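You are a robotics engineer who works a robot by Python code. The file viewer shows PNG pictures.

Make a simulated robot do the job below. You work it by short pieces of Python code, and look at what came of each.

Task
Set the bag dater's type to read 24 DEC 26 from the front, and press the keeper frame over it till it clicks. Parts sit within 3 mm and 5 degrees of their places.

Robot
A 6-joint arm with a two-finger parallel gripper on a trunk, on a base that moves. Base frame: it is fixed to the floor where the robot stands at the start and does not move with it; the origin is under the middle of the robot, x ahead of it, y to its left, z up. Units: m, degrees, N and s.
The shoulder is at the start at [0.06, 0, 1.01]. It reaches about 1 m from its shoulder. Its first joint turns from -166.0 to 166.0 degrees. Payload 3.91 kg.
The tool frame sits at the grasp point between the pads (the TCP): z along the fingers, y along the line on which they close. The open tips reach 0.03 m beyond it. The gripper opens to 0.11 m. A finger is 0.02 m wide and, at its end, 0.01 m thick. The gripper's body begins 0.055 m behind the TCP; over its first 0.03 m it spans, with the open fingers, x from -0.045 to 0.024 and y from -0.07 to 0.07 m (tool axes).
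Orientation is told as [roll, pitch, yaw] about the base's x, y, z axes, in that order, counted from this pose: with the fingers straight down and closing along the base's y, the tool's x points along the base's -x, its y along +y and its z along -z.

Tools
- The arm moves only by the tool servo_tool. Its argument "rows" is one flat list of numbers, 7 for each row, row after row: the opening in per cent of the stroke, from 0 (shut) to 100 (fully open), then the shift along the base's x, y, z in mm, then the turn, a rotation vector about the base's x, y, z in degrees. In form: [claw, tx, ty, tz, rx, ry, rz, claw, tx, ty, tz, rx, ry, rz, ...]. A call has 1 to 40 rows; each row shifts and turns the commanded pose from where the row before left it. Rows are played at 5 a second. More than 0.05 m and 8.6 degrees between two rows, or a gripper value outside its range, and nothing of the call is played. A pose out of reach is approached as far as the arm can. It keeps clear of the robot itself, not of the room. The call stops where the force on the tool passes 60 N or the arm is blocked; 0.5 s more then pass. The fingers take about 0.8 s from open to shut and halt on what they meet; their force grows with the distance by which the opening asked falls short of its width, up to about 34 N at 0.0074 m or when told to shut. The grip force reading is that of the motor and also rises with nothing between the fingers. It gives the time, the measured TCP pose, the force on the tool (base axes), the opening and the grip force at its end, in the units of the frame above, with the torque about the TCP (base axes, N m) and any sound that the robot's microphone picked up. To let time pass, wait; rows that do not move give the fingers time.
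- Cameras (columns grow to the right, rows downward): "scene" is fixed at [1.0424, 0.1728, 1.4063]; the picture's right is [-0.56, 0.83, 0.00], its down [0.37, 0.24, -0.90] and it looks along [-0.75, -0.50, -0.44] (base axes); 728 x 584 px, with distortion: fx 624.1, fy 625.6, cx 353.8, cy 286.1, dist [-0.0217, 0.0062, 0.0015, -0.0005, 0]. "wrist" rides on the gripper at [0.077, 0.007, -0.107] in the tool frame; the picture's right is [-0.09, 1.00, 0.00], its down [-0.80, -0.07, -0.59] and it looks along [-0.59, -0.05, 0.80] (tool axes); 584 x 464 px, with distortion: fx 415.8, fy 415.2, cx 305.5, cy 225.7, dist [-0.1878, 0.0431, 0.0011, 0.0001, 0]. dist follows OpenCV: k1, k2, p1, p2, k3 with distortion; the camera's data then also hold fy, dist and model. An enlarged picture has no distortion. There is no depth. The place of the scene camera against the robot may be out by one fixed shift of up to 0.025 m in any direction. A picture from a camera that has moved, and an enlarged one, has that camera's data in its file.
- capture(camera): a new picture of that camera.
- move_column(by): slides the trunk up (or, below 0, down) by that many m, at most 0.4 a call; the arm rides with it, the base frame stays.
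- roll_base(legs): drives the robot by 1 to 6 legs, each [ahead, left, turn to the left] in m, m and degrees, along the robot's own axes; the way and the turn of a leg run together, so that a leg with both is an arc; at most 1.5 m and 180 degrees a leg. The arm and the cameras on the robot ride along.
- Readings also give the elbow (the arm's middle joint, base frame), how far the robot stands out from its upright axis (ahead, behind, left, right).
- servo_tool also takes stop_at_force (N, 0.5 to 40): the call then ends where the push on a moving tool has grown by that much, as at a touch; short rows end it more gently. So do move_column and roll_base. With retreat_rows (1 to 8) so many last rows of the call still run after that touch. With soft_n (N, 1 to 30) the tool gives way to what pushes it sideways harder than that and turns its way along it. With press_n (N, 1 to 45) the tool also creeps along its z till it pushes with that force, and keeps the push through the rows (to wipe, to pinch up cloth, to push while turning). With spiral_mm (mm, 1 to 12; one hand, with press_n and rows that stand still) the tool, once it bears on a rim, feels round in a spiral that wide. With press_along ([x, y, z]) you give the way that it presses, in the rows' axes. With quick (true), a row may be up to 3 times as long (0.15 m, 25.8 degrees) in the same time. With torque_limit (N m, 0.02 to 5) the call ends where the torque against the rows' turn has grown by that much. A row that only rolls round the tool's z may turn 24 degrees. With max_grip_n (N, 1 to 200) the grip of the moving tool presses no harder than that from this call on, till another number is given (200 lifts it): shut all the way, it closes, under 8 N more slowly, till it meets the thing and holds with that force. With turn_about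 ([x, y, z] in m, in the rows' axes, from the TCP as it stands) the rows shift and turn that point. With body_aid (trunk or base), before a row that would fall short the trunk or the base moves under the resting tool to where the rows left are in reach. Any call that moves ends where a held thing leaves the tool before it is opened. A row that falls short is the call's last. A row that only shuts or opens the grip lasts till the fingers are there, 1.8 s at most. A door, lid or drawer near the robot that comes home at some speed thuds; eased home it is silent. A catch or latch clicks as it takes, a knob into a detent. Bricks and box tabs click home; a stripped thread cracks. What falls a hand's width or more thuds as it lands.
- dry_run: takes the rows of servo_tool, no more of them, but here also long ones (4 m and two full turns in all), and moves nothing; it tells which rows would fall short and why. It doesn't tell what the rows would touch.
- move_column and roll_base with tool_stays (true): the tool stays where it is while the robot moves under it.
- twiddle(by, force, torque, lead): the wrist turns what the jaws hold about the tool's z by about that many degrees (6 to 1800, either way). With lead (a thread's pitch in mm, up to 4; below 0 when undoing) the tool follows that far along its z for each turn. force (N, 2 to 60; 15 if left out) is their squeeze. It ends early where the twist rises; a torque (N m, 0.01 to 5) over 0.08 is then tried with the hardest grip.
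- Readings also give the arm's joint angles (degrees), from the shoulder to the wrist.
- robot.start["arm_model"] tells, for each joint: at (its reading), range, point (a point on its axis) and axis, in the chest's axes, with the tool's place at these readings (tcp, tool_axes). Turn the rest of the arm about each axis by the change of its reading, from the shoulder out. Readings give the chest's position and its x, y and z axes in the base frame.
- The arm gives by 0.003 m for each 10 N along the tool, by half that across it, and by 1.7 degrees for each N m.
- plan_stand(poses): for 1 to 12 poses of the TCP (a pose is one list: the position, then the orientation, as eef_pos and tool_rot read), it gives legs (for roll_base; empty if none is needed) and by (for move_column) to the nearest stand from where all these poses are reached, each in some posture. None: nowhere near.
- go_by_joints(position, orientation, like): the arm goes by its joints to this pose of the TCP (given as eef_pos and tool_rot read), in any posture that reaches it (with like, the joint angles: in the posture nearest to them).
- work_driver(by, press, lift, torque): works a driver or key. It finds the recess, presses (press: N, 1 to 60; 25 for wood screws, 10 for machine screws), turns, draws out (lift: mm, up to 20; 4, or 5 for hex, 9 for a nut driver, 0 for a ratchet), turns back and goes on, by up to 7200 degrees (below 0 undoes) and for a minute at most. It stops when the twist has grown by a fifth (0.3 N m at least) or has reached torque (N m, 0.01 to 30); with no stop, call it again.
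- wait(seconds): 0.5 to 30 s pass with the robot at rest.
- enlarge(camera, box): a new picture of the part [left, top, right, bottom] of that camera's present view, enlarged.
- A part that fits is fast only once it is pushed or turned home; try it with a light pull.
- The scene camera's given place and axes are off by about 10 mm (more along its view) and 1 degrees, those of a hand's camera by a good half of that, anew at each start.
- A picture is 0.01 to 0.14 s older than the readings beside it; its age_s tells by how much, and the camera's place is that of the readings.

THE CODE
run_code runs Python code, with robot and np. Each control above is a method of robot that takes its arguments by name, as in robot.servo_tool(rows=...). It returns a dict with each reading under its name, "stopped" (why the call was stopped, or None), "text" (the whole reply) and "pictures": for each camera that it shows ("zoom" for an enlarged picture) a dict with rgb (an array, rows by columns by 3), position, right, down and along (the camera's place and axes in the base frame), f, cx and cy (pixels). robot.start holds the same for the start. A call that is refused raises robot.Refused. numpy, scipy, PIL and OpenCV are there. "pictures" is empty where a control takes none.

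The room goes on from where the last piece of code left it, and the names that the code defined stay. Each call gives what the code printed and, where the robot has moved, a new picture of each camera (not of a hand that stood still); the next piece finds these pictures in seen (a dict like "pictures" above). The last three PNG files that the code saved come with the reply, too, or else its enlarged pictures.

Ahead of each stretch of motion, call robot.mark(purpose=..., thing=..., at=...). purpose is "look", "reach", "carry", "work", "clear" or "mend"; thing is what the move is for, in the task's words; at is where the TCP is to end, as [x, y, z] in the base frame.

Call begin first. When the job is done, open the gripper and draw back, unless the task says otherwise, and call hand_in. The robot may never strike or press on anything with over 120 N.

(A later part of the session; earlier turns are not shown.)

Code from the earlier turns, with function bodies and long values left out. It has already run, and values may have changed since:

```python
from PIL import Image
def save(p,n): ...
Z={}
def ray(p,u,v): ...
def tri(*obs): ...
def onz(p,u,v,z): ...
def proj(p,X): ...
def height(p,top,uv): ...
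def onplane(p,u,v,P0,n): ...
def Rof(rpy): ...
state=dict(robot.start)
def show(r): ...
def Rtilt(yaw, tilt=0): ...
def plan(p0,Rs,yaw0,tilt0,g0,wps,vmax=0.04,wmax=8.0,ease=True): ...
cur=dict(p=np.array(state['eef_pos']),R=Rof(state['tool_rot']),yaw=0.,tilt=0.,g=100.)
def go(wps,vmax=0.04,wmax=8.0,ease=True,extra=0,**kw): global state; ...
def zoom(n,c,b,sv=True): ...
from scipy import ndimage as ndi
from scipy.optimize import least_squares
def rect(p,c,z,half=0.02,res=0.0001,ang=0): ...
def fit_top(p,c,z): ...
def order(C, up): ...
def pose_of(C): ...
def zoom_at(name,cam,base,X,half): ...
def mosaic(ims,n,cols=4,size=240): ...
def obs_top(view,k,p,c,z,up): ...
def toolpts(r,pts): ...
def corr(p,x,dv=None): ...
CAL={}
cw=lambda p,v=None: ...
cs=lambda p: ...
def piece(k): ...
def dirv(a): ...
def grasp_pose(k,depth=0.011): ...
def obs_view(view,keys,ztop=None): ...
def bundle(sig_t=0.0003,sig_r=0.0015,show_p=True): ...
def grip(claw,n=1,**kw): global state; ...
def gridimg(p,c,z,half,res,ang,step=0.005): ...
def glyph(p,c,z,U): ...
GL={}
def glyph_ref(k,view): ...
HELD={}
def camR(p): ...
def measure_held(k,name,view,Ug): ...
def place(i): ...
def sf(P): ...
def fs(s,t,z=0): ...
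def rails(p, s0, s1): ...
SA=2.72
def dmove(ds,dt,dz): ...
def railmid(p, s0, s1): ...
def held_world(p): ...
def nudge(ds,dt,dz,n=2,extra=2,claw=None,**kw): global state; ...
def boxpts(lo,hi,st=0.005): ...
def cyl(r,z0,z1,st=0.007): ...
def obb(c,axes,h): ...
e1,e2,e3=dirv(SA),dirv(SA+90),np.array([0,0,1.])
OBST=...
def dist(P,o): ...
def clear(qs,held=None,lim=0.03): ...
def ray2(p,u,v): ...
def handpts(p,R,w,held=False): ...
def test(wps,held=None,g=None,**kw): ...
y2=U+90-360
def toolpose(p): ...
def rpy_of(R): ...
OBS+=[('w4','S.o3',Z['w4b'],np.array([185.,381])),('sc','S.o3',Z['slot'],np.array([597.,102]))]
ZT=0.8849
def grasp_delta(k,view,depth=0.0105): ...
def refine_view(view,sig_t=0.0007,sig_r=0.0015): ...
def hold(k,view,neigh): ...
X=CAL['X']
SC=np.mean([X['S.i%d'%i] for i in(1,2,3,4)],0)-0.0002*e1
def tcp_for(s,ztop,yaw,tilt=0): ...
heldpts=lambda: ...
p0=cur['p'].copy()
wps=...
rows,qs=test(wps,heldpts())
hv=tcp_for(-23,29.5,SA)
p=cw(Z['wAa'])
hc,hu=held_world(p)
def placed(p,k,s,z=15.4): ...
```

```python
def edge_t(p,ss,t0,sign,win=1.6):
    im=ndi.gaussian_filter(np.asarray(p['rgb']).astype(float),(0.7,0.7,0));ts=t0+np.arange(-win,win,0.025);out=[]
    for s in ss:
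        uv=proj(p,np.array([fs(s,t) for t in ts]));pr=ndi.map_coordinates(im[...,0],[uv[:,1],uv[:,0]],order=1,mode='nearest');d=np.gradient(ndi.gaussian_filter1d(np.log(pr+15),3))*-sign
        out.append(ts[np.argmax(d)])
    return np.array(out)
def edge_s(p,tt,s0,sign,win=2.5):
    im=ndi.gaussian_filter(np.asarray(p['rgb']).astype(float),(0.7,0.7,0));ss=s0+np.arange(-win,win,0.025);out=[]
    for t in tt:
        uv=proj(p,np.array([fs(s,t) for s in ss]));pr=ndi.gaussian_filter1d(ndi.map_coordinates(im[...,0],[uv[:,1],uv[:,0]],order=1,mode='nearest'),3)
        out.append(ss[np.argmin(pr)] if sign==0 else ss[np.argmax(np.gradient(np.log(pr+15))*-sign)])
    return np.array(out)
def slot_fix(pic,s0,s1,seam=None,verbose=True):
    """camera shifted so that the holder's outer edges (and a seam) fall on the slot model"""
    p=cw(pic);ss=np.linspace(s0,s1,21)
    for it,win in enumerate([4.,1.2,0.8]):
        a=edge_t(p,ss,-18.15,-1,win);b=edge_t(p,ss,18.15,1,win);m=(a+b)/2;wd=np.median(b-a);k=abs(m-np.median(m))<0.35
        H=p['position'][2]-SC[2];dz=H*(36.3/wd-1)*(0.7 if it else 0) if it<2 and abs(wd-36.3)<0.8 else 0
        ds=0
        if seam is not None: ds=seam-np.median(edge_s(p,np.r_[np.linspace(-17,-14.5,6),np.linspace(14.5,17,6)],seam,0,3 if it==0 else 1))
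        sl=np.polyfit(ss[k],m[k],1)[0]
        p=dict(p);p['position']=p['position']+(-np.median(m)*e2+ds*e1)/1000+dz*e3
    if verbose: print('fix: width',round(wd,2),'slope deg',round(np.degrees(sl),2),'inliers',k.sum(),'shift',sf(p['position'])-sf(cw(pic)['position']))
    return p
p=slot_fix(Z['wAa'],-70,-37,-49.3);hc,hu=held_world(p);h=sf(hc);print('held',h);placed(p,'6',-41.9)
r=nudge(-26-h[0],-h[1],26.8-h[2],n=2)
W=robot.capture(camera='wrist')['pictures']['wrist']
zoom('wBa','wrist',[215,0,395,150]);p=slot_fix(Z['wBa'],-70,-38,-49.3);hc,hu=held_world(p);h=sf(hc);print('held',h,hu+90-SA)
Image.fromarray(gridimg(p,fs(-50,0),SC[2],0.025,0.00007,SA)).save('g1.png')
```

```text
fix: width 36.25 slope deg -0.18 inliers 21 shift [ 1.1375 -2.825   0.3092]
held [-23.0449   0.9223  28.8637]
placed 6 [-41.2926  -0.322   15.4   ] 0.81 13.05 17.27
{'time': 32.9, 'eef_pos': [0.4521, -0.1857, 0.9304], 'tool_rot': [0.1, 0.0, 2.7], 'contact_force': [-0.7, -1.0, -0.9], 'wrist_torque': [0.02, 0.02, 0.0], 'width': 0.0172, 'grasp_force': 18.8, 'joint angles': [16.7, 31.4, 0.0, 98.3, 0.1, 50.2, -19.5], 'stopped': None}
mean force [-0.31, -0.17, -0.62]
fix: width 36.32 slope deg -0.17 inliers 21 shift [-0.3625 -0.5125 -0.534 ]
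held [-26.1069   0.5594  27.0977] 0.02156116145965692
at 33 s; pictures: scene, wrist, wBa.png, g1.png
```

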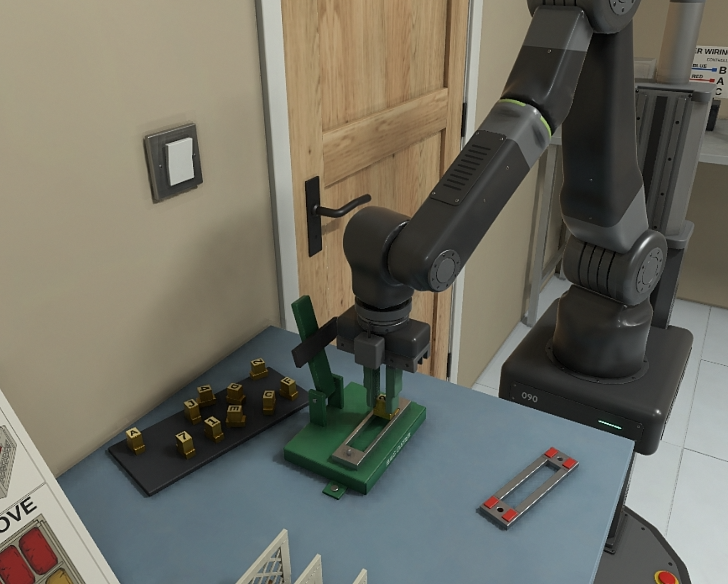

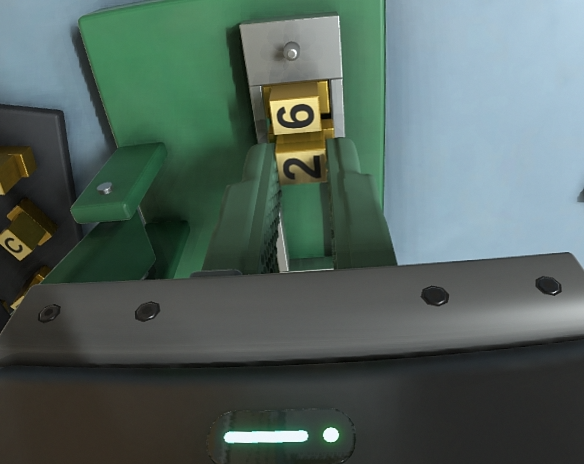

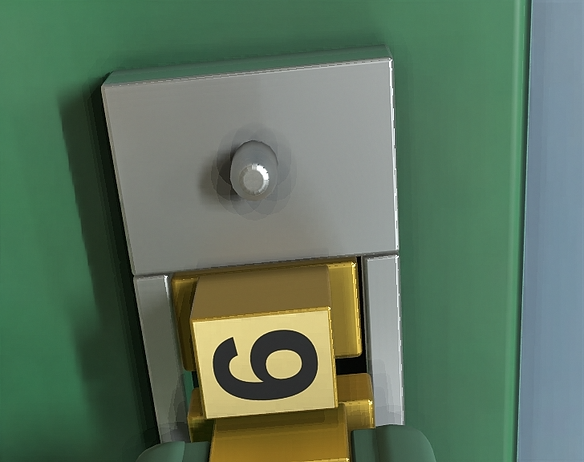

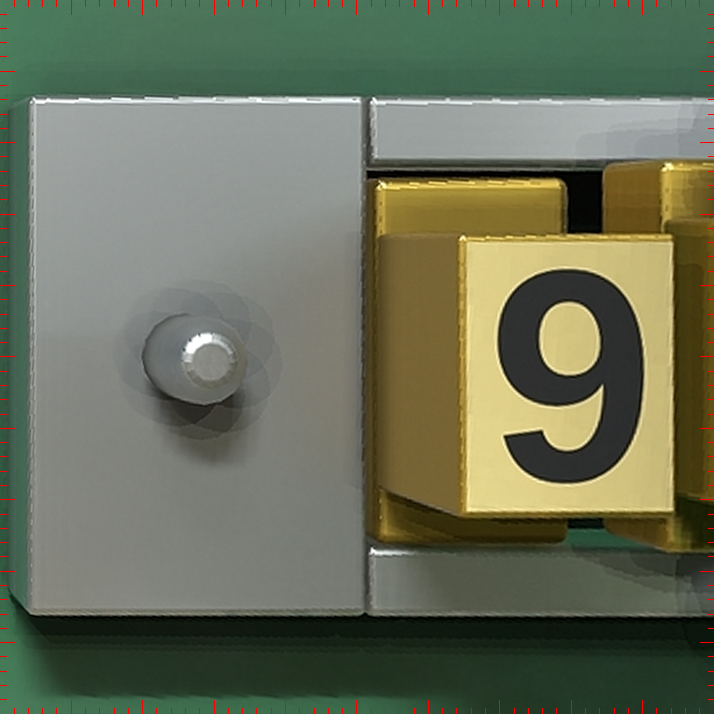

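```python
def steps(st,extra=0,**kw):
    global state
    D=np.array([dirv(SA)*a+dirv(SA+90)*b+np.array([0,0,c]) for a,b,c in st]+[[0,0,0]]*extra)
    r=robot.servo_tool(rows=np.c_[np.full(len(D),cur['g']),D,np.zeros((len(D),3))].ravel().tolist(),**kw);state=r;show(r)
    P=cur['p']+np.vstack([[0,0,0],np.cumsum(D,0)])/1000
    if r['stopped']:
        z=r['eef_pos'][2];o=np.argsort(P[:,2]);cur['p']=np.array([np.interp(z,P[o,2],P[o,i]) for i in range(3)])
    else: cur['p']=P[-1]
    return r
def insert(h,s_goal,dt):
    ds=s_goal-h[0];dz=16.3-h[2]
    return steps([(0,dt,-0.6),(0,0,-1.6),(0,0,-2.2),(ds*.35,0,(dz+4.4)*.4),(ds*.4,0,(dz+4.4)*.38),(ds*.25,0,(dz+4.4)*.22),(0,0,-.9),(0,0,-.9),(0,0,-.9)],stop_at_force=3)
r=insert(h,-28.35,-0.62)
W=robot.capture(camera='wrist')['pictures']['wrist']
zoom('wCa','wrist',[215,20,395,190]);p=slot_fix(Z['wCa'],-70,-40,-49.3);hc,hu=held_world(p);h=sf(hc);print('held',h,hu+90-SA);placed(p,'6',-42)
zoom('sC','scene',[340,375,430,450])
```

```text
{'time': 35.0, 'eef_pos': [0.4493, -0.1869, 0.9192], 'tool_rot': [0.1, -0.1, 2.7], 'contact_force': [1.7, 0.8, 0.3], 'wrist_torque': [0.01, -0.09, 0.0], 'width': 0.0172, 'grasp_force': 18.8, 'joint angles': [17.0, 32.4, 0.0, 99.1, 0.2, 48.3, -19.8], 'stopped': "stopped in row 8: the force on the tool changed by as much as was asked; the commanded pose now lies on the row's line, as far along as the tool got"}
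  >> stopped in row 8: the force on the tool changed by as much as was asked; the commanded pose now lies on the row's line, as far along as the tool got
fix: width 36.35 slope deg -0.15 inliers 21 shift [ 0.675  -0.6375 -0.2126]
held [-28.1432  -0.4136  15.8826] -0.00509128893118449
placed 6 [-41.7287  -0.4288  15.4   ] 0.21 13.07 17.07
at 35 s; pictures: scene, wrist, wCa.png, sC.png
```

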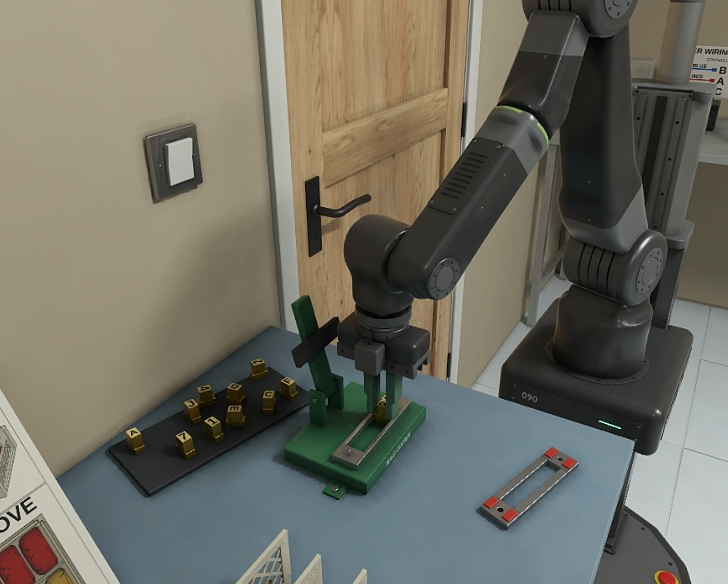

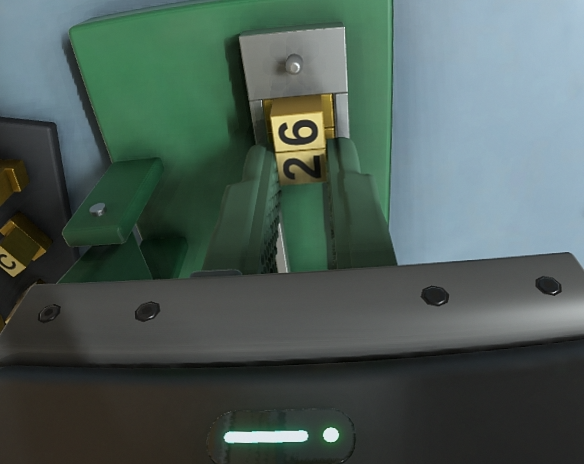

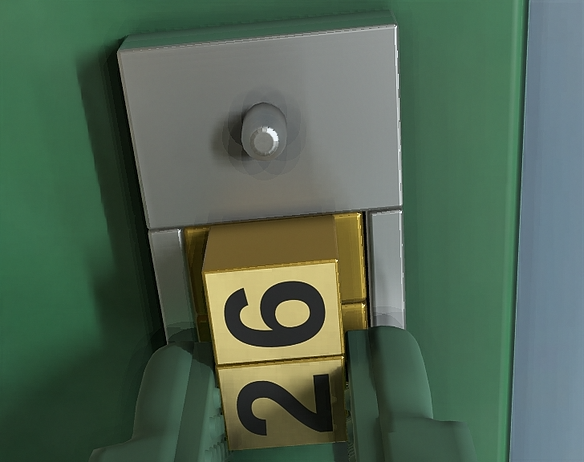

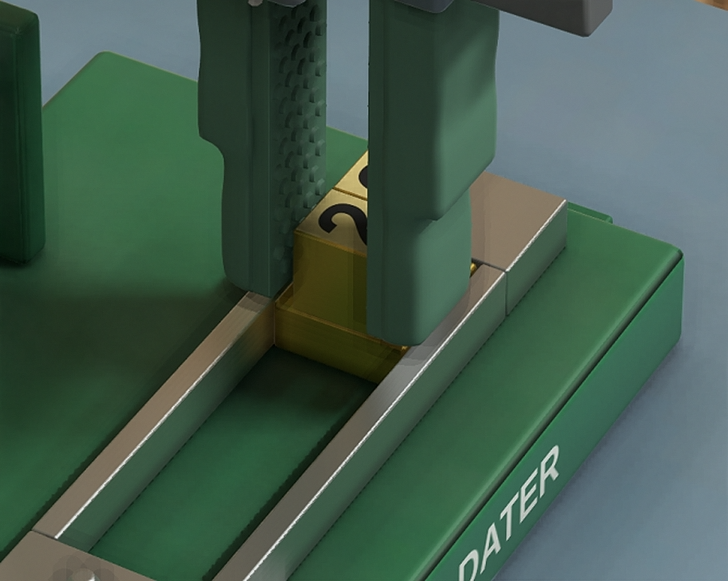

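```python
gC,U=grasp_pose('C',0.0105);yC=U+270;print(gC,yC);lf=dirv(U+90)
p0=cur['p'].copy()
wps=[(p0+[0.003,0,0.028],SA,0,25.5),([0.535,-0.182,0.98],18,0,25.5),([0.615,-0.25,0.99],55,0,25.5),([0.60,-0.355,0.98],95,0,25.5),(gC+lf*0.012+[0.035,-0.003,0.05],116,0,25.5),(gC+lf*0.010+[0,0,0.032],yC,0,25.5)]
rows,qs=test(wps,g=25.5,vmax=0.035);print(qs[:,:4].round(3).tolist())
clear(np.array([[*(gC+lf*0.010+[0,0,0.032]),yC,0,26],[*(gC+lf*0.003+[0,0,0.014]),yC,0,26],[*gC,yC,0,26]]))
print(robot.dry_run(rows=rows.ravel().tolist())['text'])
```

```text
[ 0.5016 -0.3485  0.9043] 120.08548710050604
19 rows
{'housing-lever': (13, 18.0), 'housing-platen': (20, 0.0), 'flange-lever': (21, 18.0)}
[[0.45, -0.187, 0.931, 2.72], [0.459, -0.187, 0.955, 3.346], [0.49, -0.184, 0.969, 8.403], [0.523, -0.182, 0.978, 14.95], [0.551, -0.184, 0.983, 22.796], [0.575, -0.196, 0.986, 30.658], [0.595, -0.212, 0.988, 38.521], [0.609, -0.23, 0.989, 46.383], [0.615, -0.248, 0.99, 54.245], [0.614, -0.269, 0.99, 62.107], [0.613, -0.294, 0.988, 69.97], [0.61, -0.32, 0.986, 77.832], [0.606, -0.341, 0.984, 85.694], [0.601, -0.354, 0.981, 93.556], [0.591, -0.358, 0.976, 101.418], [0.57, -0.361, 0.967, 109.281], [0.54, -0.362, 0.953, 116.423], [0.517, -0.359, 0.942, 119.271], [0.507, -0.357, 0.936, 120.085]]
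{'housing-lever': (10, 1.0), 'flange-lever': (12, 2.0), 'housing-platen': (27, 2.0)}
every row is in reach
at 35 s; pictures: scene, wrist
```

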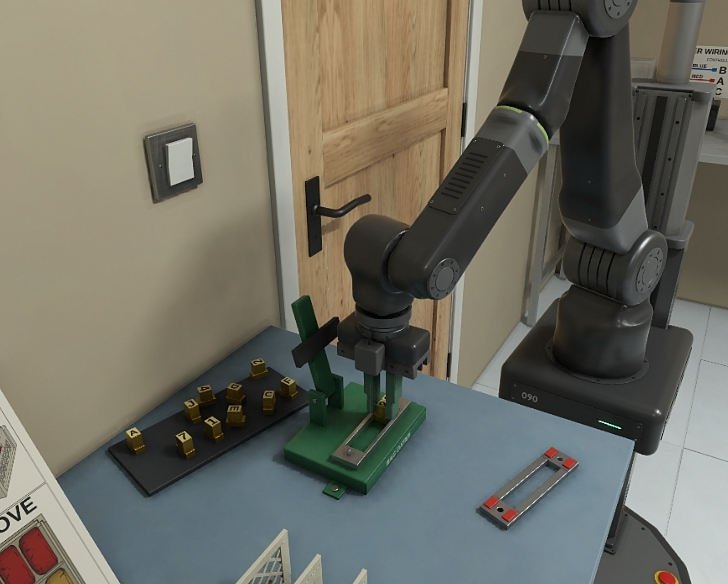

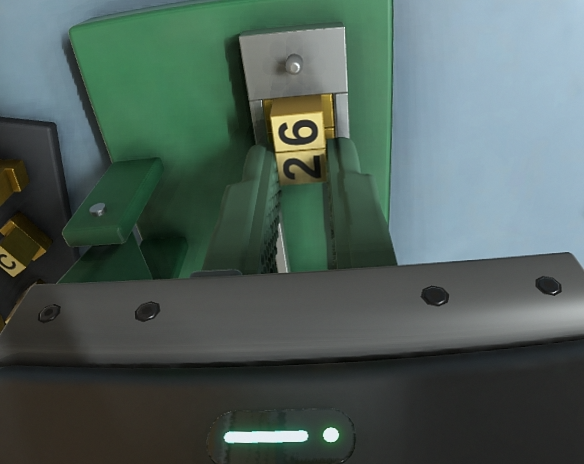

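```python
robot.mark(purpose='clear',thing='type 2',at=(p0+[0,0,0.028]).tolist())
r=grip(25.5)
robot.mark(purpose='reach',thing='type C',at=gC.tolist())
r=go(wps,vmax=0.035,extra=2)
```

```text
{'time': 35.9, 'eef_pos': [0.4481, -0.1864, 0.9191], 'tool_rot': [0.1, -0.1, 2.7], 'contact_force': [1.0, 0.3, -0.8], 'wrist_torque': [0.0, 0.03, -0.01], 'width': 0.0285, 'grasp_force': 0.1, 'joint angles': [17.0, 32.3, 0.0, 99.1, 0.2, 48.4, -19.8], 'stopped': None}
{'time': 40.4, 'eef_pos': [0.5041, -0.3582, 0.9338], 'tool_rot': [-0.2, -0.2, 120.1], 'contact_force': [-0.6, 0.4, 0.5], 'wrist_torque': [-0.04, 0.0, 0.03], 'width': 0.0285, 'grasp_force': 0.0, 'joint angles': [32.3, 45.0, 0.0, 72.2, 0.2, 62.9, -152.6], 'stopped': None}
err mm [-2.5158 -1.0602 -2.5032] deg [ 0.2733 -0.0728  0.0142]
at 40 s; pictures: scene, wrist
```

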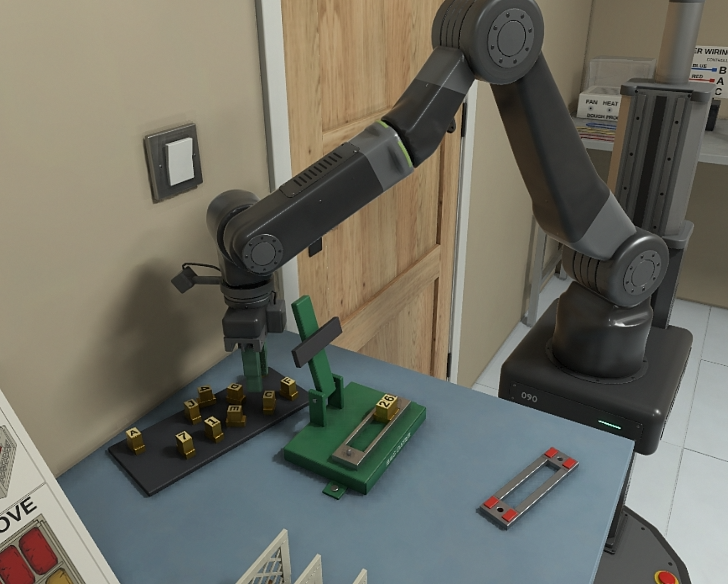

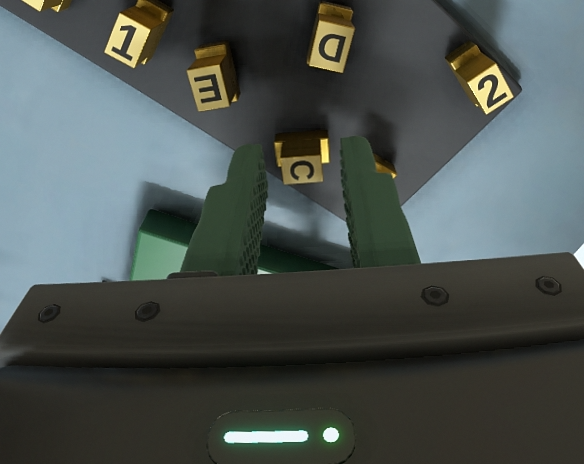

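```python
zoom('sD','scene',[200,230,440,470]);obs_view('wD',['C','D']);refine_view('wD');d,U=grasp_delta('C','wD')
```

```text
wD C [ 0.4992 -0.3438  0.8848] -149.0158 13.431 17.2642 was [ 0.4994 -0.3448  0.8848] -149.9
wD D [ 0.5117 -0.3971  0.8849] 102.8206 13.2807 17.3004 was [ 0.5119 -0.3981  0.8849] 102.8
view wD [ 0.2441 -1.0371  0.1776] [-0.0212 -0.0006 -0.0663]
delta mm [ -3.1213   9.3743 -31.2242] U -149.08638718779508 tool yaw [  0.0649  -0.168  120.1997]
at 40 s; pictures: sD.png, wDm.png
```

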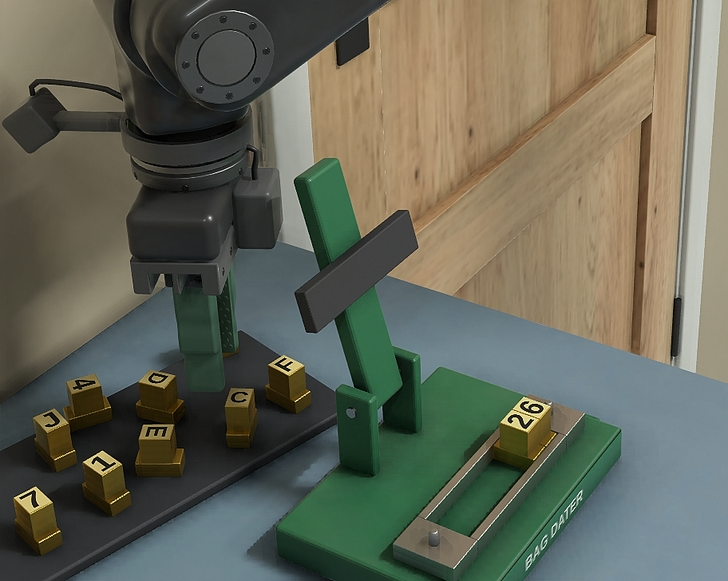

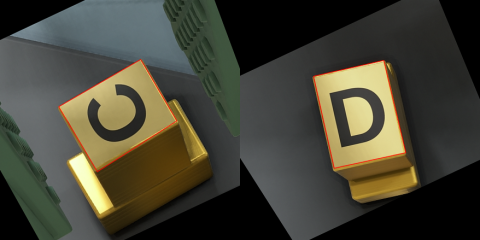

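```python
def sync(pic,view=None):
    t,_=toolpose(pic);t=t+CAL['dv'].get(view,np.zeros(6))[:3];t[2]=(2*t[2]+state['eef_pos'][2]+cur['p'][2])/4;print('sync mm',(t-cur['p'])*1000);cur['p']=t
def descend_grip(k,view,yaw,mid=(0.7,0.55)):
    sync(Z[view+k],view);d,U=grasp_delta(k,view)
    r=go([(cur['p']+d*[mid[0],mid[0],mid[1]],yaw,0,25.5),(cur['p']+d,yaw,0,25.5)],vmax=0.011)
    if not r['stopped']: r=grip(0,1,max_grip_n=20)
    return r
r=descend_grip('C','wD',yC+0.3)
```

```text
sync mm [-1.8816 -0.7262 -1.3048]
delta mm [ -3.1213   9.3743 -30.5718] U -149.08638718779508 tool yaw [  0.0649  -0.168  120.1997]
{'time': 41.8, 'eef_pos': [0.5019, -0.3488, 0.9032], 'tool_rot': [-0.2, -0.2, 120.1], 'contact_force': [0.7, 0.7, 0.1], 'wrist_torque': [-0.01, -0.01, 0.01], 'width': 0.0285, 'grasp_force': 0.0, 'joint angles': [31.6, 46.5, 0.0, 75.1, 0.2, 58.4, -151.9], 'stopped': None}
err mm [ 0.2871 -0.3083 -1.2266] deg [ 0.2735 -0.072  -0.2858]
{'time': 43.0, 'eef_pos': [0.502, -0.3485, 0.9048], 'tool_rot': [0.0, -0.2, 120.2], 'contact_force': [-1.3, -0.6, 3.0], 'wrist_torque': [0.03, 0.03, 0.03], 'width': 0.0174, 'grasp_force': 20.1, 'joint angles': [31.5, 46.5, 0.0, 75.1, 0.0, 58.4, -151.7], 'stopped': None}
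at 43 s; pictures: scene, wrist
```

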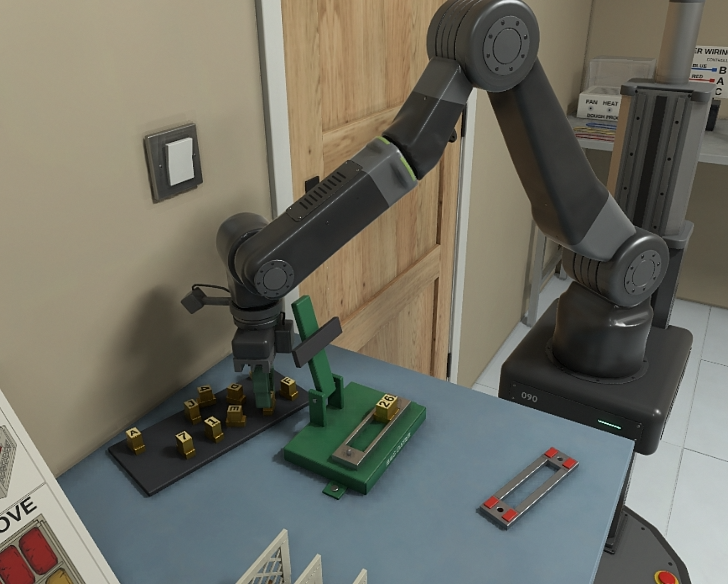

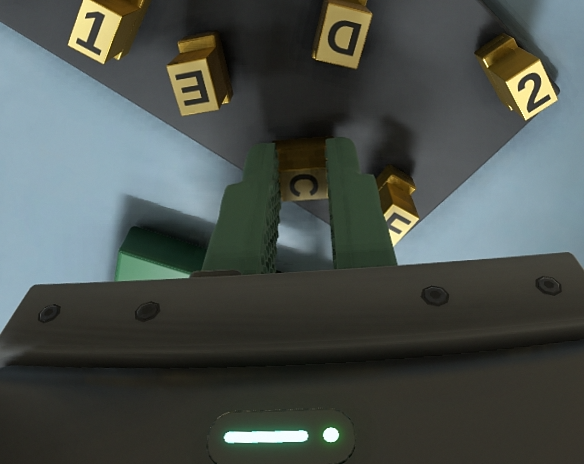

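```python
hold('C','wE',['D','E'])
sync(Z['wEh'],'wE')
p0=cur['p'].copy();hv=tcp_for(-10,29.5,SA-180);print(hv)
wps=[(p0+lf*0.011+[0,0,0.034],yC,0,0),([0.55,-0.365,0.975],95,0,0),([0.61,-0.335,1.0],30,0,0),([0.625,-0.26,1.005],-50,0,0),([0.57,-0.182,0.99],-135,0,0),(hv+[0.03,0.002,0.022],-172,0,0),(hv,SA-180,0,0)]
rows,qs=test(wps,heldpts(),vmax=0.03,wmax=8.4);print(qs[:,:4].round(3).tolist());print(np.linalg.norm(rows[:,4:],axis=1).max())
```

```text
wE D [ 0.5117 -0.3988  0.8849] 102.9091 13.2969 16.9288 was [ 0.5119 -0.3981  0.8849] 102.8
wE E [ 0.5488 -0.3637  0.8849] 123.4962 13.0126 17.2996 was [ 0.549  -0.363   0.8849] 123.6
view wE [0.2585 0.5073 0.623 ] [-0.0032  0.0029 -0.0185]
held C moved mm [0.6529 0.5692 0.0968] area 43.0 43.4 in tool mm [-4.4699 -0.2453 21.2727]
sync mm [0.568  0.2996 0.9635]
[ 0.4683 -0.185   0.9328]
40 rows
{'housing-lever': (11, 0.0), 'flange-lever': (14, 0.0), 'housing-platen': (21, 39.0), 'camera-wall': (29, 5.0)}
[[0.503, -0.351, 0.915, 120.363], [0.507, -0.357, 0.936, 120.153], [0.521, -0.362, 0.957, 114.205], [0.535, -0.364, 0.966, 105.98], [0.546, -0.365, 0.973, 97.756], [0.557, -0.365, 0.978, 89.531], [0.567, -0.363, 0.983, 81.307], [0.576, -0.36, 0.987, 73.082], [0.585, -0.356, 0.991, 64.858], [0.593, -0.352, 0.994, 56.633], [0.6, -0.347, 0.997, 48.408], [0.605, -0.341, 0.998, 40.184], [0.609, -0.336, 1.0, 31.959], [0.612, -0.331, 1.001, 23.735], [0.614, -0.325, 1.002, 15.51], [0.617, -0.317, 1.002, 7.286], [0.619, -0.31, 1.003, -0.939], [0.621, -0.302, 1.004, -9.163], [0.622, -0.293, 1.004, -17.388], [0.623, -0.284, 1.004, -25.612], [0.624, -0.276, 1.005, -33.837], [0.625, -0.268, 1.005, -42.062], [0.625, -0.26, 1.005, -50.286], [0.624, -0.251, 1.005, -58.511], [0.622, -0.242, 1.004, -66.735], [0.619, -0.232, 1.004, -74.96], [0.615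, -0.222, 1.003, -83.184], [0.609, -0.212, 1.001, -91.409], [0.603, -0.203, 1.0, -99.633], [0.596, -0.195, 0.998, -107.858], [0.589, -0.189, 0.996, -116.082], [0.581, -0.184, 0.993, -124.307], [0.573, -0.182, 0.991, -132.532], [0.563, -0.182, 0.988, -140.756], [0.551, -0.182, 0.982, -148.981], [0.537, -0.182, 0.976, -157.205], [0.518, -0.183, 0.966, -165.43], [0.494, -0.183, 0.952, -173.02], [0.476, -0.184, 0.939, -176.17], [0.468, -0.185, 0.933, -177.28]]
8.22466913030282
at 43 s; pictures: wEm.png, wEh.png, hv.png
```

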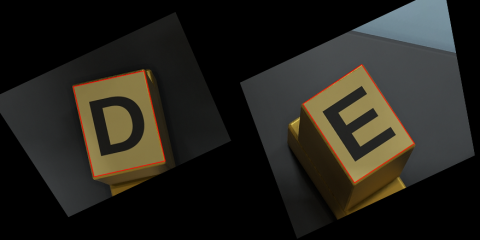

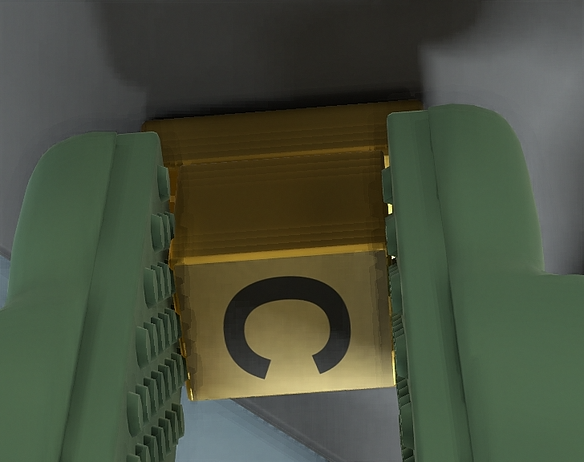

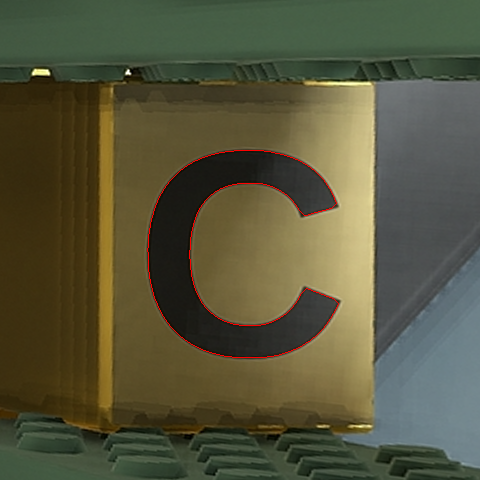

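```python
robot.mark(purpose='carry',thing='type C',at=tcp_for(-14.4,15.5,SA-180).tolist())
r=go(wps,vmax=0.03,wmax=8.4)
```

```text
{'time': 51.5, 'eef_pos': [0.4672, -0.1846, 0.9319], 'tool_rot': [0.0, -0.2, -177.3], 'contact_force': [0.0, -1.0, 0.3], 'wrist_torque': [0.01, -0.02, -0.03], 'width': 0.0171, 'grasp_force': 19.9, 'joint angles': [15.9, 32.6, 0.0, 95.4, -0.1, 52.2, 161.4], 'stopped': None}
err mm [-1.1467  0.4429 -0.8674] deg [-0.0095  0.1998 -0.02  ]
at 51 s; pictures: scene, wrist
```

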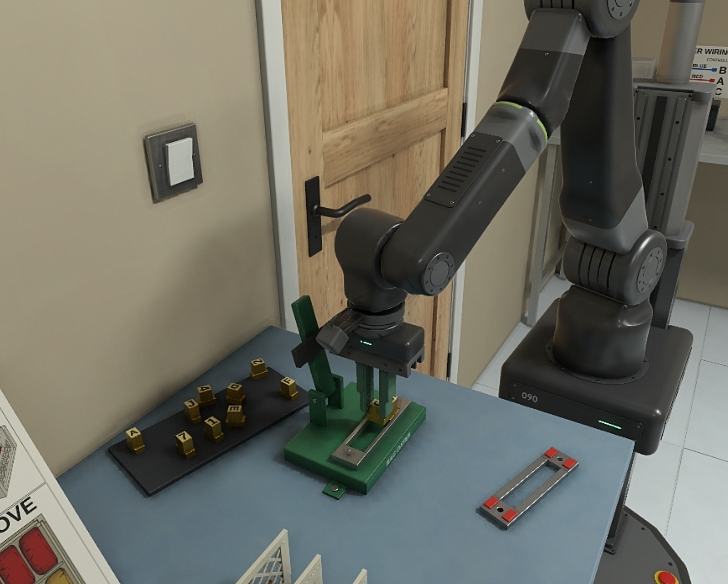

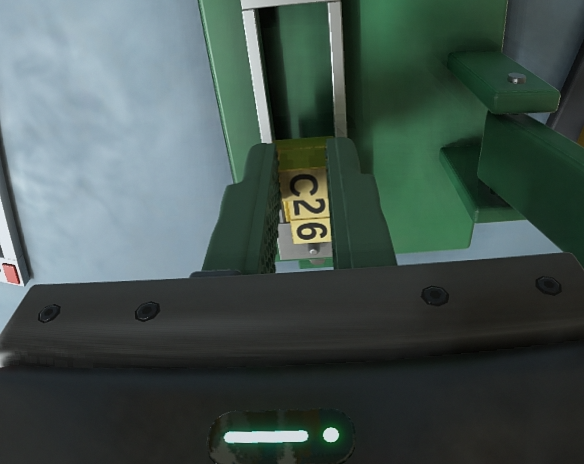

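```python
zoom('wFa','wrist',[225,0,385,150]);zoom('wFh','wrist',[245,115,365,215]);zoom('wFb','wrist',[255,160,365,270]);zoom('sF','scene',[335,375,435,460],False)
def rehold(name,U=None):
    q=cw(Z[name]);hc,hu=held_world(q);k=HELD['k'];g,a,vis=glyph(q,hc,hc[2],hu);c2=g-GL[k][0][0]*dirv(hu-90)-GL[k][0][1]*dirv(hu)
    print('shift in grip (s,t)',(sf(c2)-sf(hc))[:2],'area',round(a,1));
    if np.linalg.norm(c2-hc)<0.001: HELD['c']=camR(q).T@(c2-q['position'])
rehold('wFh')
p=slot_fix(Z['wFa'],5,46,49.3);hc,hu=held_world(p);h=sf(hc);print('held',h,hu+90-SA)
```

```text
shift in grip (s,t) [0.0039 0.0238] area 43.4
fix: width 36.38 slope deg -0.02 inliers 21 shift [ 0.      0.7625 -0.6998]
held [-10.5208   0.6527  28.9079] 0.20890689035584709
at 51 s; pictures: wFa.png, wFh.png, wFb.png
```

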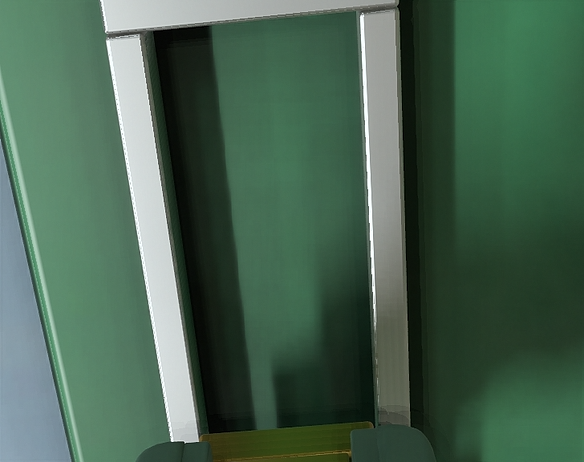

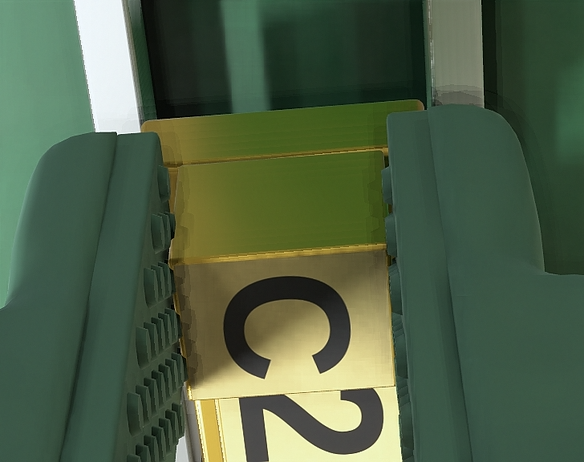

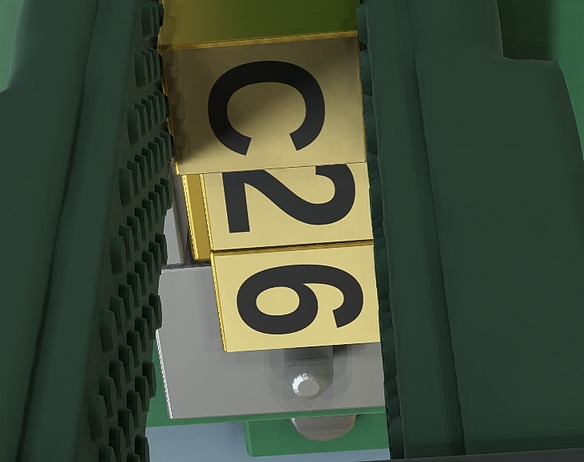

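```python
def samefix(pic,p): q=cw(pic);q['position']=p['position'];return q
q=samefix(Z['wFh'],p);zb=hc[2]-0.0247
print('foot',sf(onz(q,141,121,zb)),sf(onz(q,424,101,zb)))
q=samefix(Z['wFb'],p);print('2|6',sf(onz(q,295,246,SC[2]+.0158)),'6 far',sf(onz(q,300,347,SC[2]+.0158)),'pinB',sf(onz(q,306,385,SC[2]+.008)),'end',sf(onz(q,280,411,SC[2])))
r=nudge(-12.3-h[0],-h[1]-0.15,26.8-h[2],n=2)
def look(name,box,s0,s1,seam):
    zoom(name,'wrist',box);p=slot_fix(Z[name],s0,s1,seam);hc,hu=held_world(p);h=sf(hc);print('held',h,round(hu+90-SA,2));return p,h
p,h=look('wGa',[225,0,385,150],3,44,49.3)
```

```text
foot [-2.7263 13.1229  4.2079] [ -2.9583 -12.5227   4.2079]
2|6 [-35.4751  -0.3091  15.8   ] 6 far [-49.0552   0.2021  15.8   ] pinB [-61.1908   0.3294   8.    ] end [-71.9803   4.2465   0.    ]
{'time': 52.4, 'eef_pos': [0.4661, -0.1856, 0.9306], 'tool_rot': [0.0, -0.3, -177.3], 'contact_force': [-0.6, -0.3, -0.7], 'wrist_torque': [0.02, 0.0, 0.02], 'width': 0.0171, 'grasp_force': 19.7, 'joint angles': [16.1, 32.7, 0.0, 95.7, -0.1, 51.8, 161.2], 'stopped': None}
mean force [0.13, 0.01, -0.93]
fix: width 36.4 slope deg -0.07 inliers 21 shift [-1.15   -0.55   -0.7641]
held [-13.0067  -0.1786  26.2503] 0.12
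at 52 s; pictures: scene, wrist, wGa.png
```

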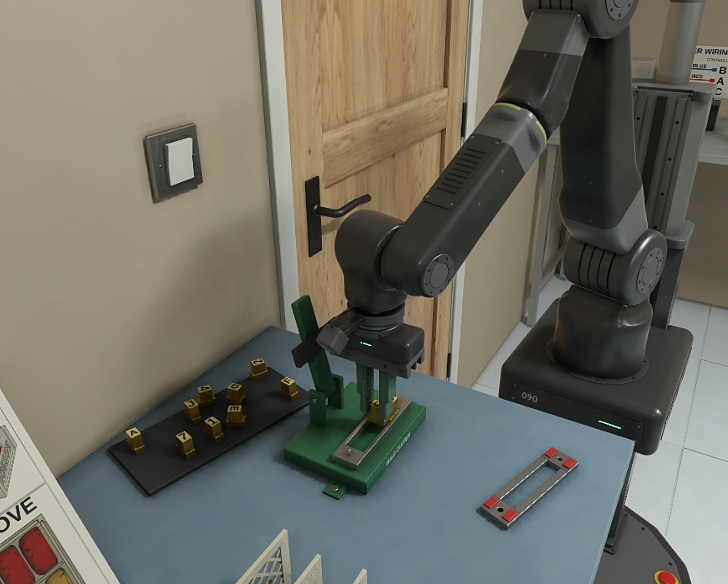

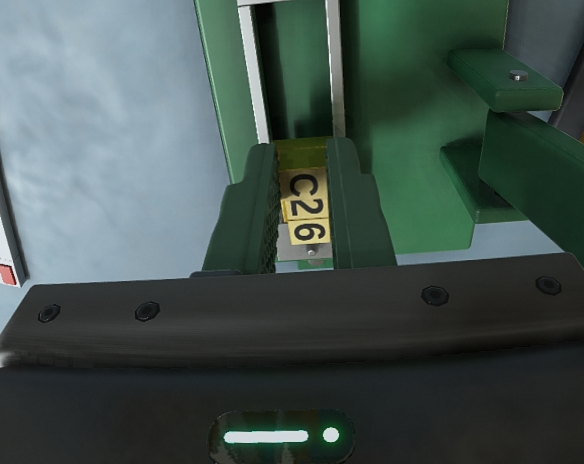

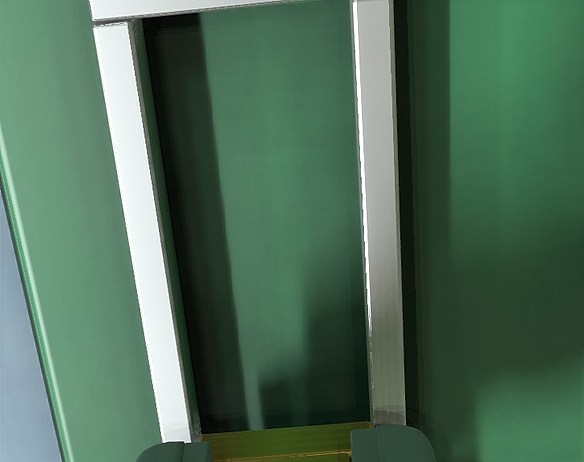

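```python
zoom('wGh','wrist',[250,105,360,185]);q=samefix(Z['wGh'],p);hc,hu=held_world(p)
Image.fromarray(gridimg(q,fs(0,0),SC[2]+0.002,0.02,0.00005,SA+90)[250:650]).save('g1.png')
```

```text
at 52 s; pictures: wGh.png, g1.png
```

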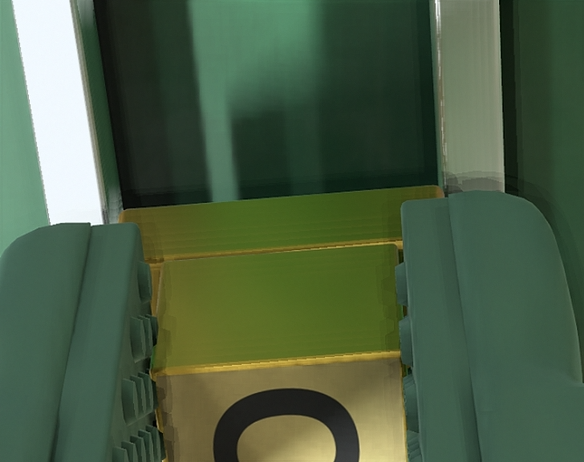

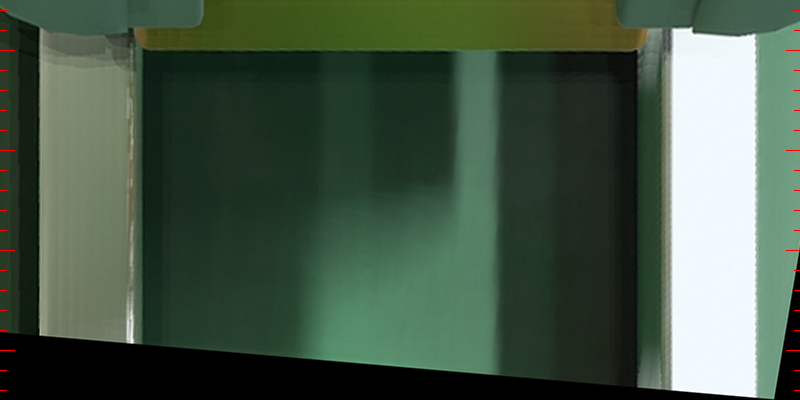

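```python
h[2]+=0.7
r=insert(h,-14.35,0.4)
W=robot.capture(camera='wrist')['pictures']['wrist']
p,h=look('wHa',[225,0,385,150],3,36,None);zoom('wHb','wrist',[255,150,365,270]);zoom('sH','scene',[335,375,435,460])
```

```text
{'time': 54.4, 'eef_pos': [0.4647, -0.186, 0.919], 'tool_rot': [0.0, -0.3, -177.3], 'contact_force': [0.3, -0.3, -0.5], 'wrist_torque': [-0.02, 0.01, -0.01], 'width': 0.0171, 'grasp_force': 19.9, 'joint angles': [16.1, 33.7, 0.0, 96.5, -0.1, 50.0, 161.2], 'stopped': "stopped in row 8: the force on the tool changed by as much as was asked; the commanded pose now lies on the row's line, as far along as the tool got"}
  >> stopped in row 8: the force on the tool changed by as much as was asked; the commanded pose now lies on the row's line, as far along as the tool got
fix: width 36.4 slope deg -0.11 inliers 21 shift [ 0.      1.8625 -1.1391]
held [-13.8813   0.139   15.6537] 0.06
at 54 s; pictures: scene, wrist, wHa.png, wHb.png, sH.png
```

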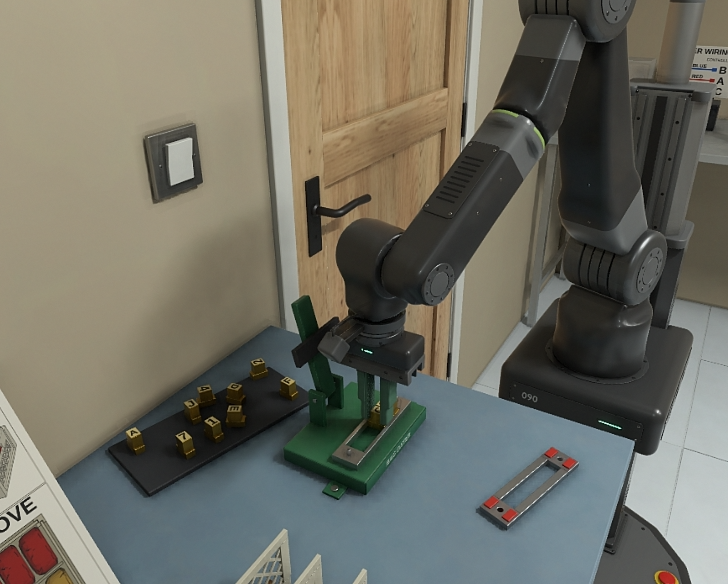

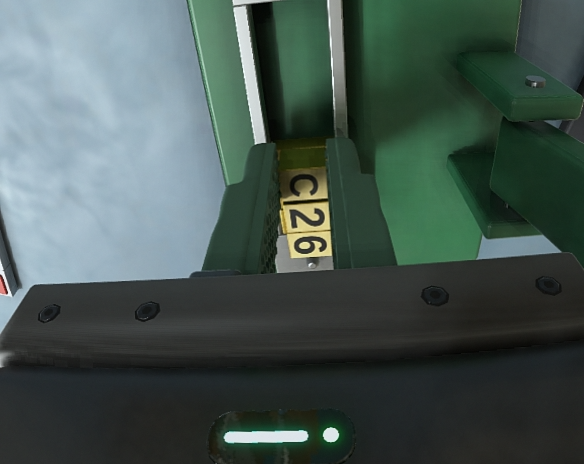

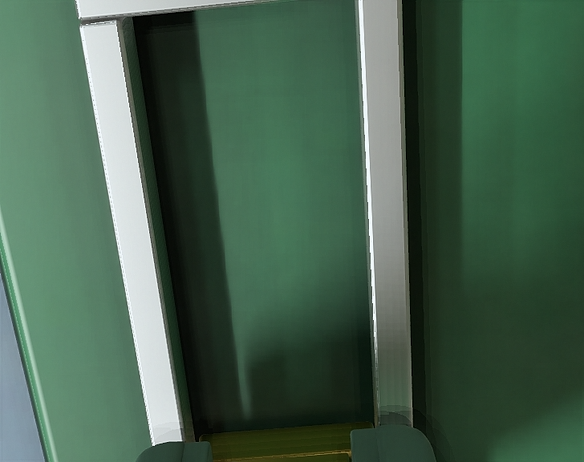

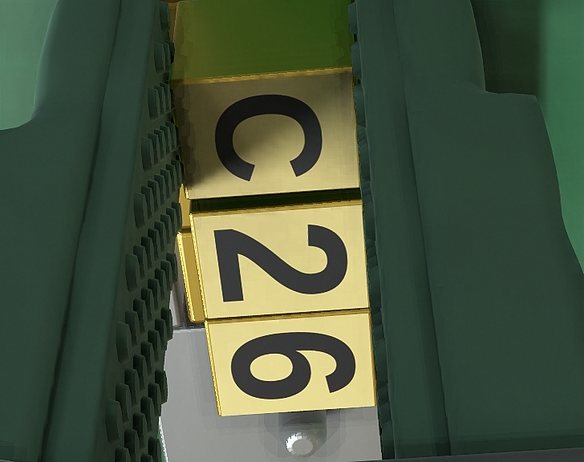

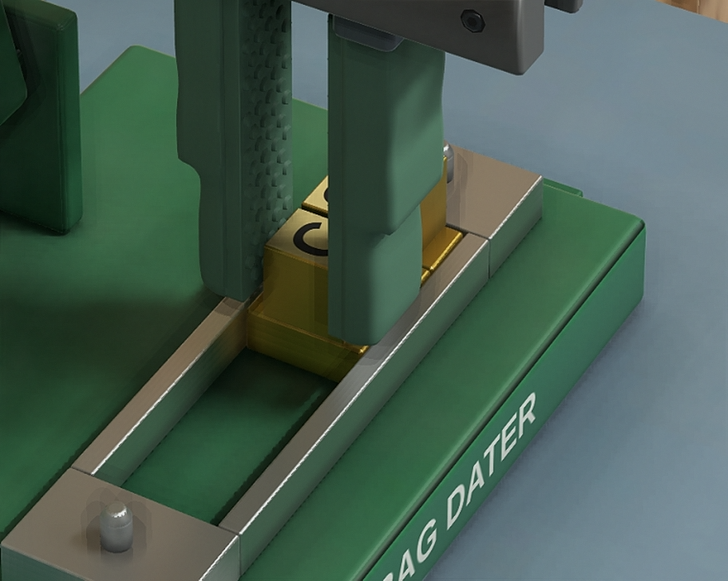

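```python
sync(Z['wHa'])
gE,U=grasp_pose('E',0.011);yE=U+90-360;print(gE,yE)
p0=cur['p'].copy()
wps=[(p0+[0.003,0,0.028],SA-180,0,25.5),([0.545,-0.182,0.97],-173,0,25.5),([0.61,-0.25,0.98],-163,0,25.5),([0.585,-0.34,0.965],-152,0,25.5),(gE+[0,0,0.034],yE,0,25.5)]
rows,qs=test(wps,g=25.5,vmax=0.033)
def minclear(qs):
    m=1
    for x in qs:
        for P in handpts(x[:3],Rtilt(x[3],x[4]),0.028).values():
            for o in OBST.values(): m=min(m,dist(P,o))
    return m
assert minclear(qs)>0.012
robot.mark(purpose='clear',thing='type C',at=(p0+[0,0,0.028]).tolist())
r=grip(25.5)
robot.mark(purpose='reach',thing='type E',at=gE.tolist())
r=go(wps,vmax=0.033,extra=2)
```

```text
sync mm [-0.5895 -1.3198  0.5185]
[ 0.5455 -0.3654  0.9039] -146.3665439810131
13 rows
{'housing-platen': (19, 0.0), 'housing-lever': (27, 12.0)}
{'time': 55.2, 'eef_pos': [0.465, -0.1856, 0.9194], 'tool_rot': [-0.1, -0.4, -177.3], 'contact_force': [-0.1, 0.5, -0.4], 'wrist_torque': [-0.03, -0.01, 0.02], 'width': 0.0282, 'grasp_force': 0.1, 'joint angles': [16.1, 33.7, 0.0, 96.4, -0.1, 50.2, 161.2], 'stopped': None}
{'time': 58.7, 'eef_pos': [0.5455, -0.3644, 0.9372], 'tool_rot': [0.0, 0.2, -146.1], 'contact_force': [-0.4, 0.4, 0.1], 'wrist_torque': [0.05, -0.01, -0.01], 'width': 0.0282, 'grasp_force': 0.1, 'joint angles': [30.7, 48.8, 0.0, 64.4, 0.0, 66.8, 115.3], 'stopped': None}
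err mm [ 0.044   1.0302 -0.6581] deg [ 0.1112 -0.1663  0.2665]
at 59 s; pictures: scene, wrist
```

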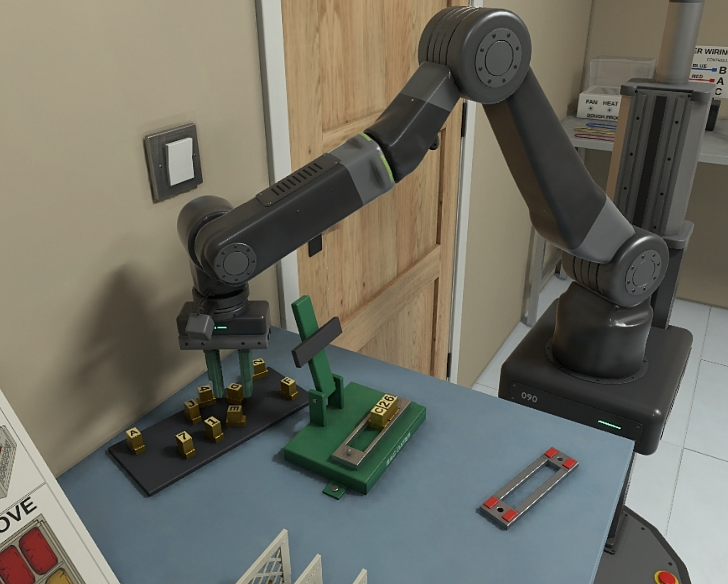

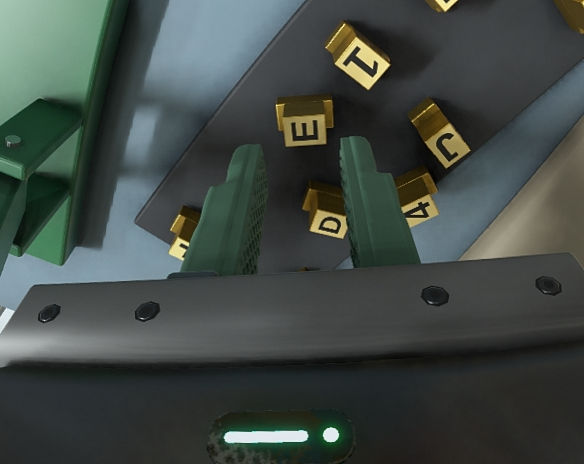

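```python
zoom('sI','scene',[335,375,435,460]);obs_view('wI',['E','1']);refine_view('wI');d,U=grasp_delta('E','wI')
def placed_scene(name,lst,z=15.8):
    for k,s in lst:
        p=cs(Z[name]);g,a,vis=glyph(p,fs(s,0),SC[2]+z/1000,SA-90);c2=g-GL[k][0][0]*dirv(SA-180)-GL[k][0][1]*dirv(SA-90);print(k,sf(c2),round(a,1))
placed_scene('sI',[('6',-42),('2a',-28),('C',-14)])
```

```text
wI E [ 0.5492 -0.3629  0.8849] 124.2814 13.4891 17.1286 was [ 0.549  -0.363   0.8849] 123.6
wI 1 [ 0.5852 -0.3685  0.8849] -97.9409 12.9355 17.3704 was [ 0.5854 -0.3691  0.8849] -98.2
view wI [ 0.3026 -0.0918  1.1021] [ 0.0069 -0.0195 -0.0946]
delta mm [ -0.0358  -1.2568 -33.4061] U 124.19979812325444 tool yaw [   0.006    -0.0044 -145.9996]
6 [-43.7406  -1.2332  15.8   ] 74.6
2a [-29.9053  -1.2271  15.8   ] 65.7
C [-14.2958  -0.6339  15.8   ] 44.0
at 59 s; pictures: sI.png, wIm.png
```

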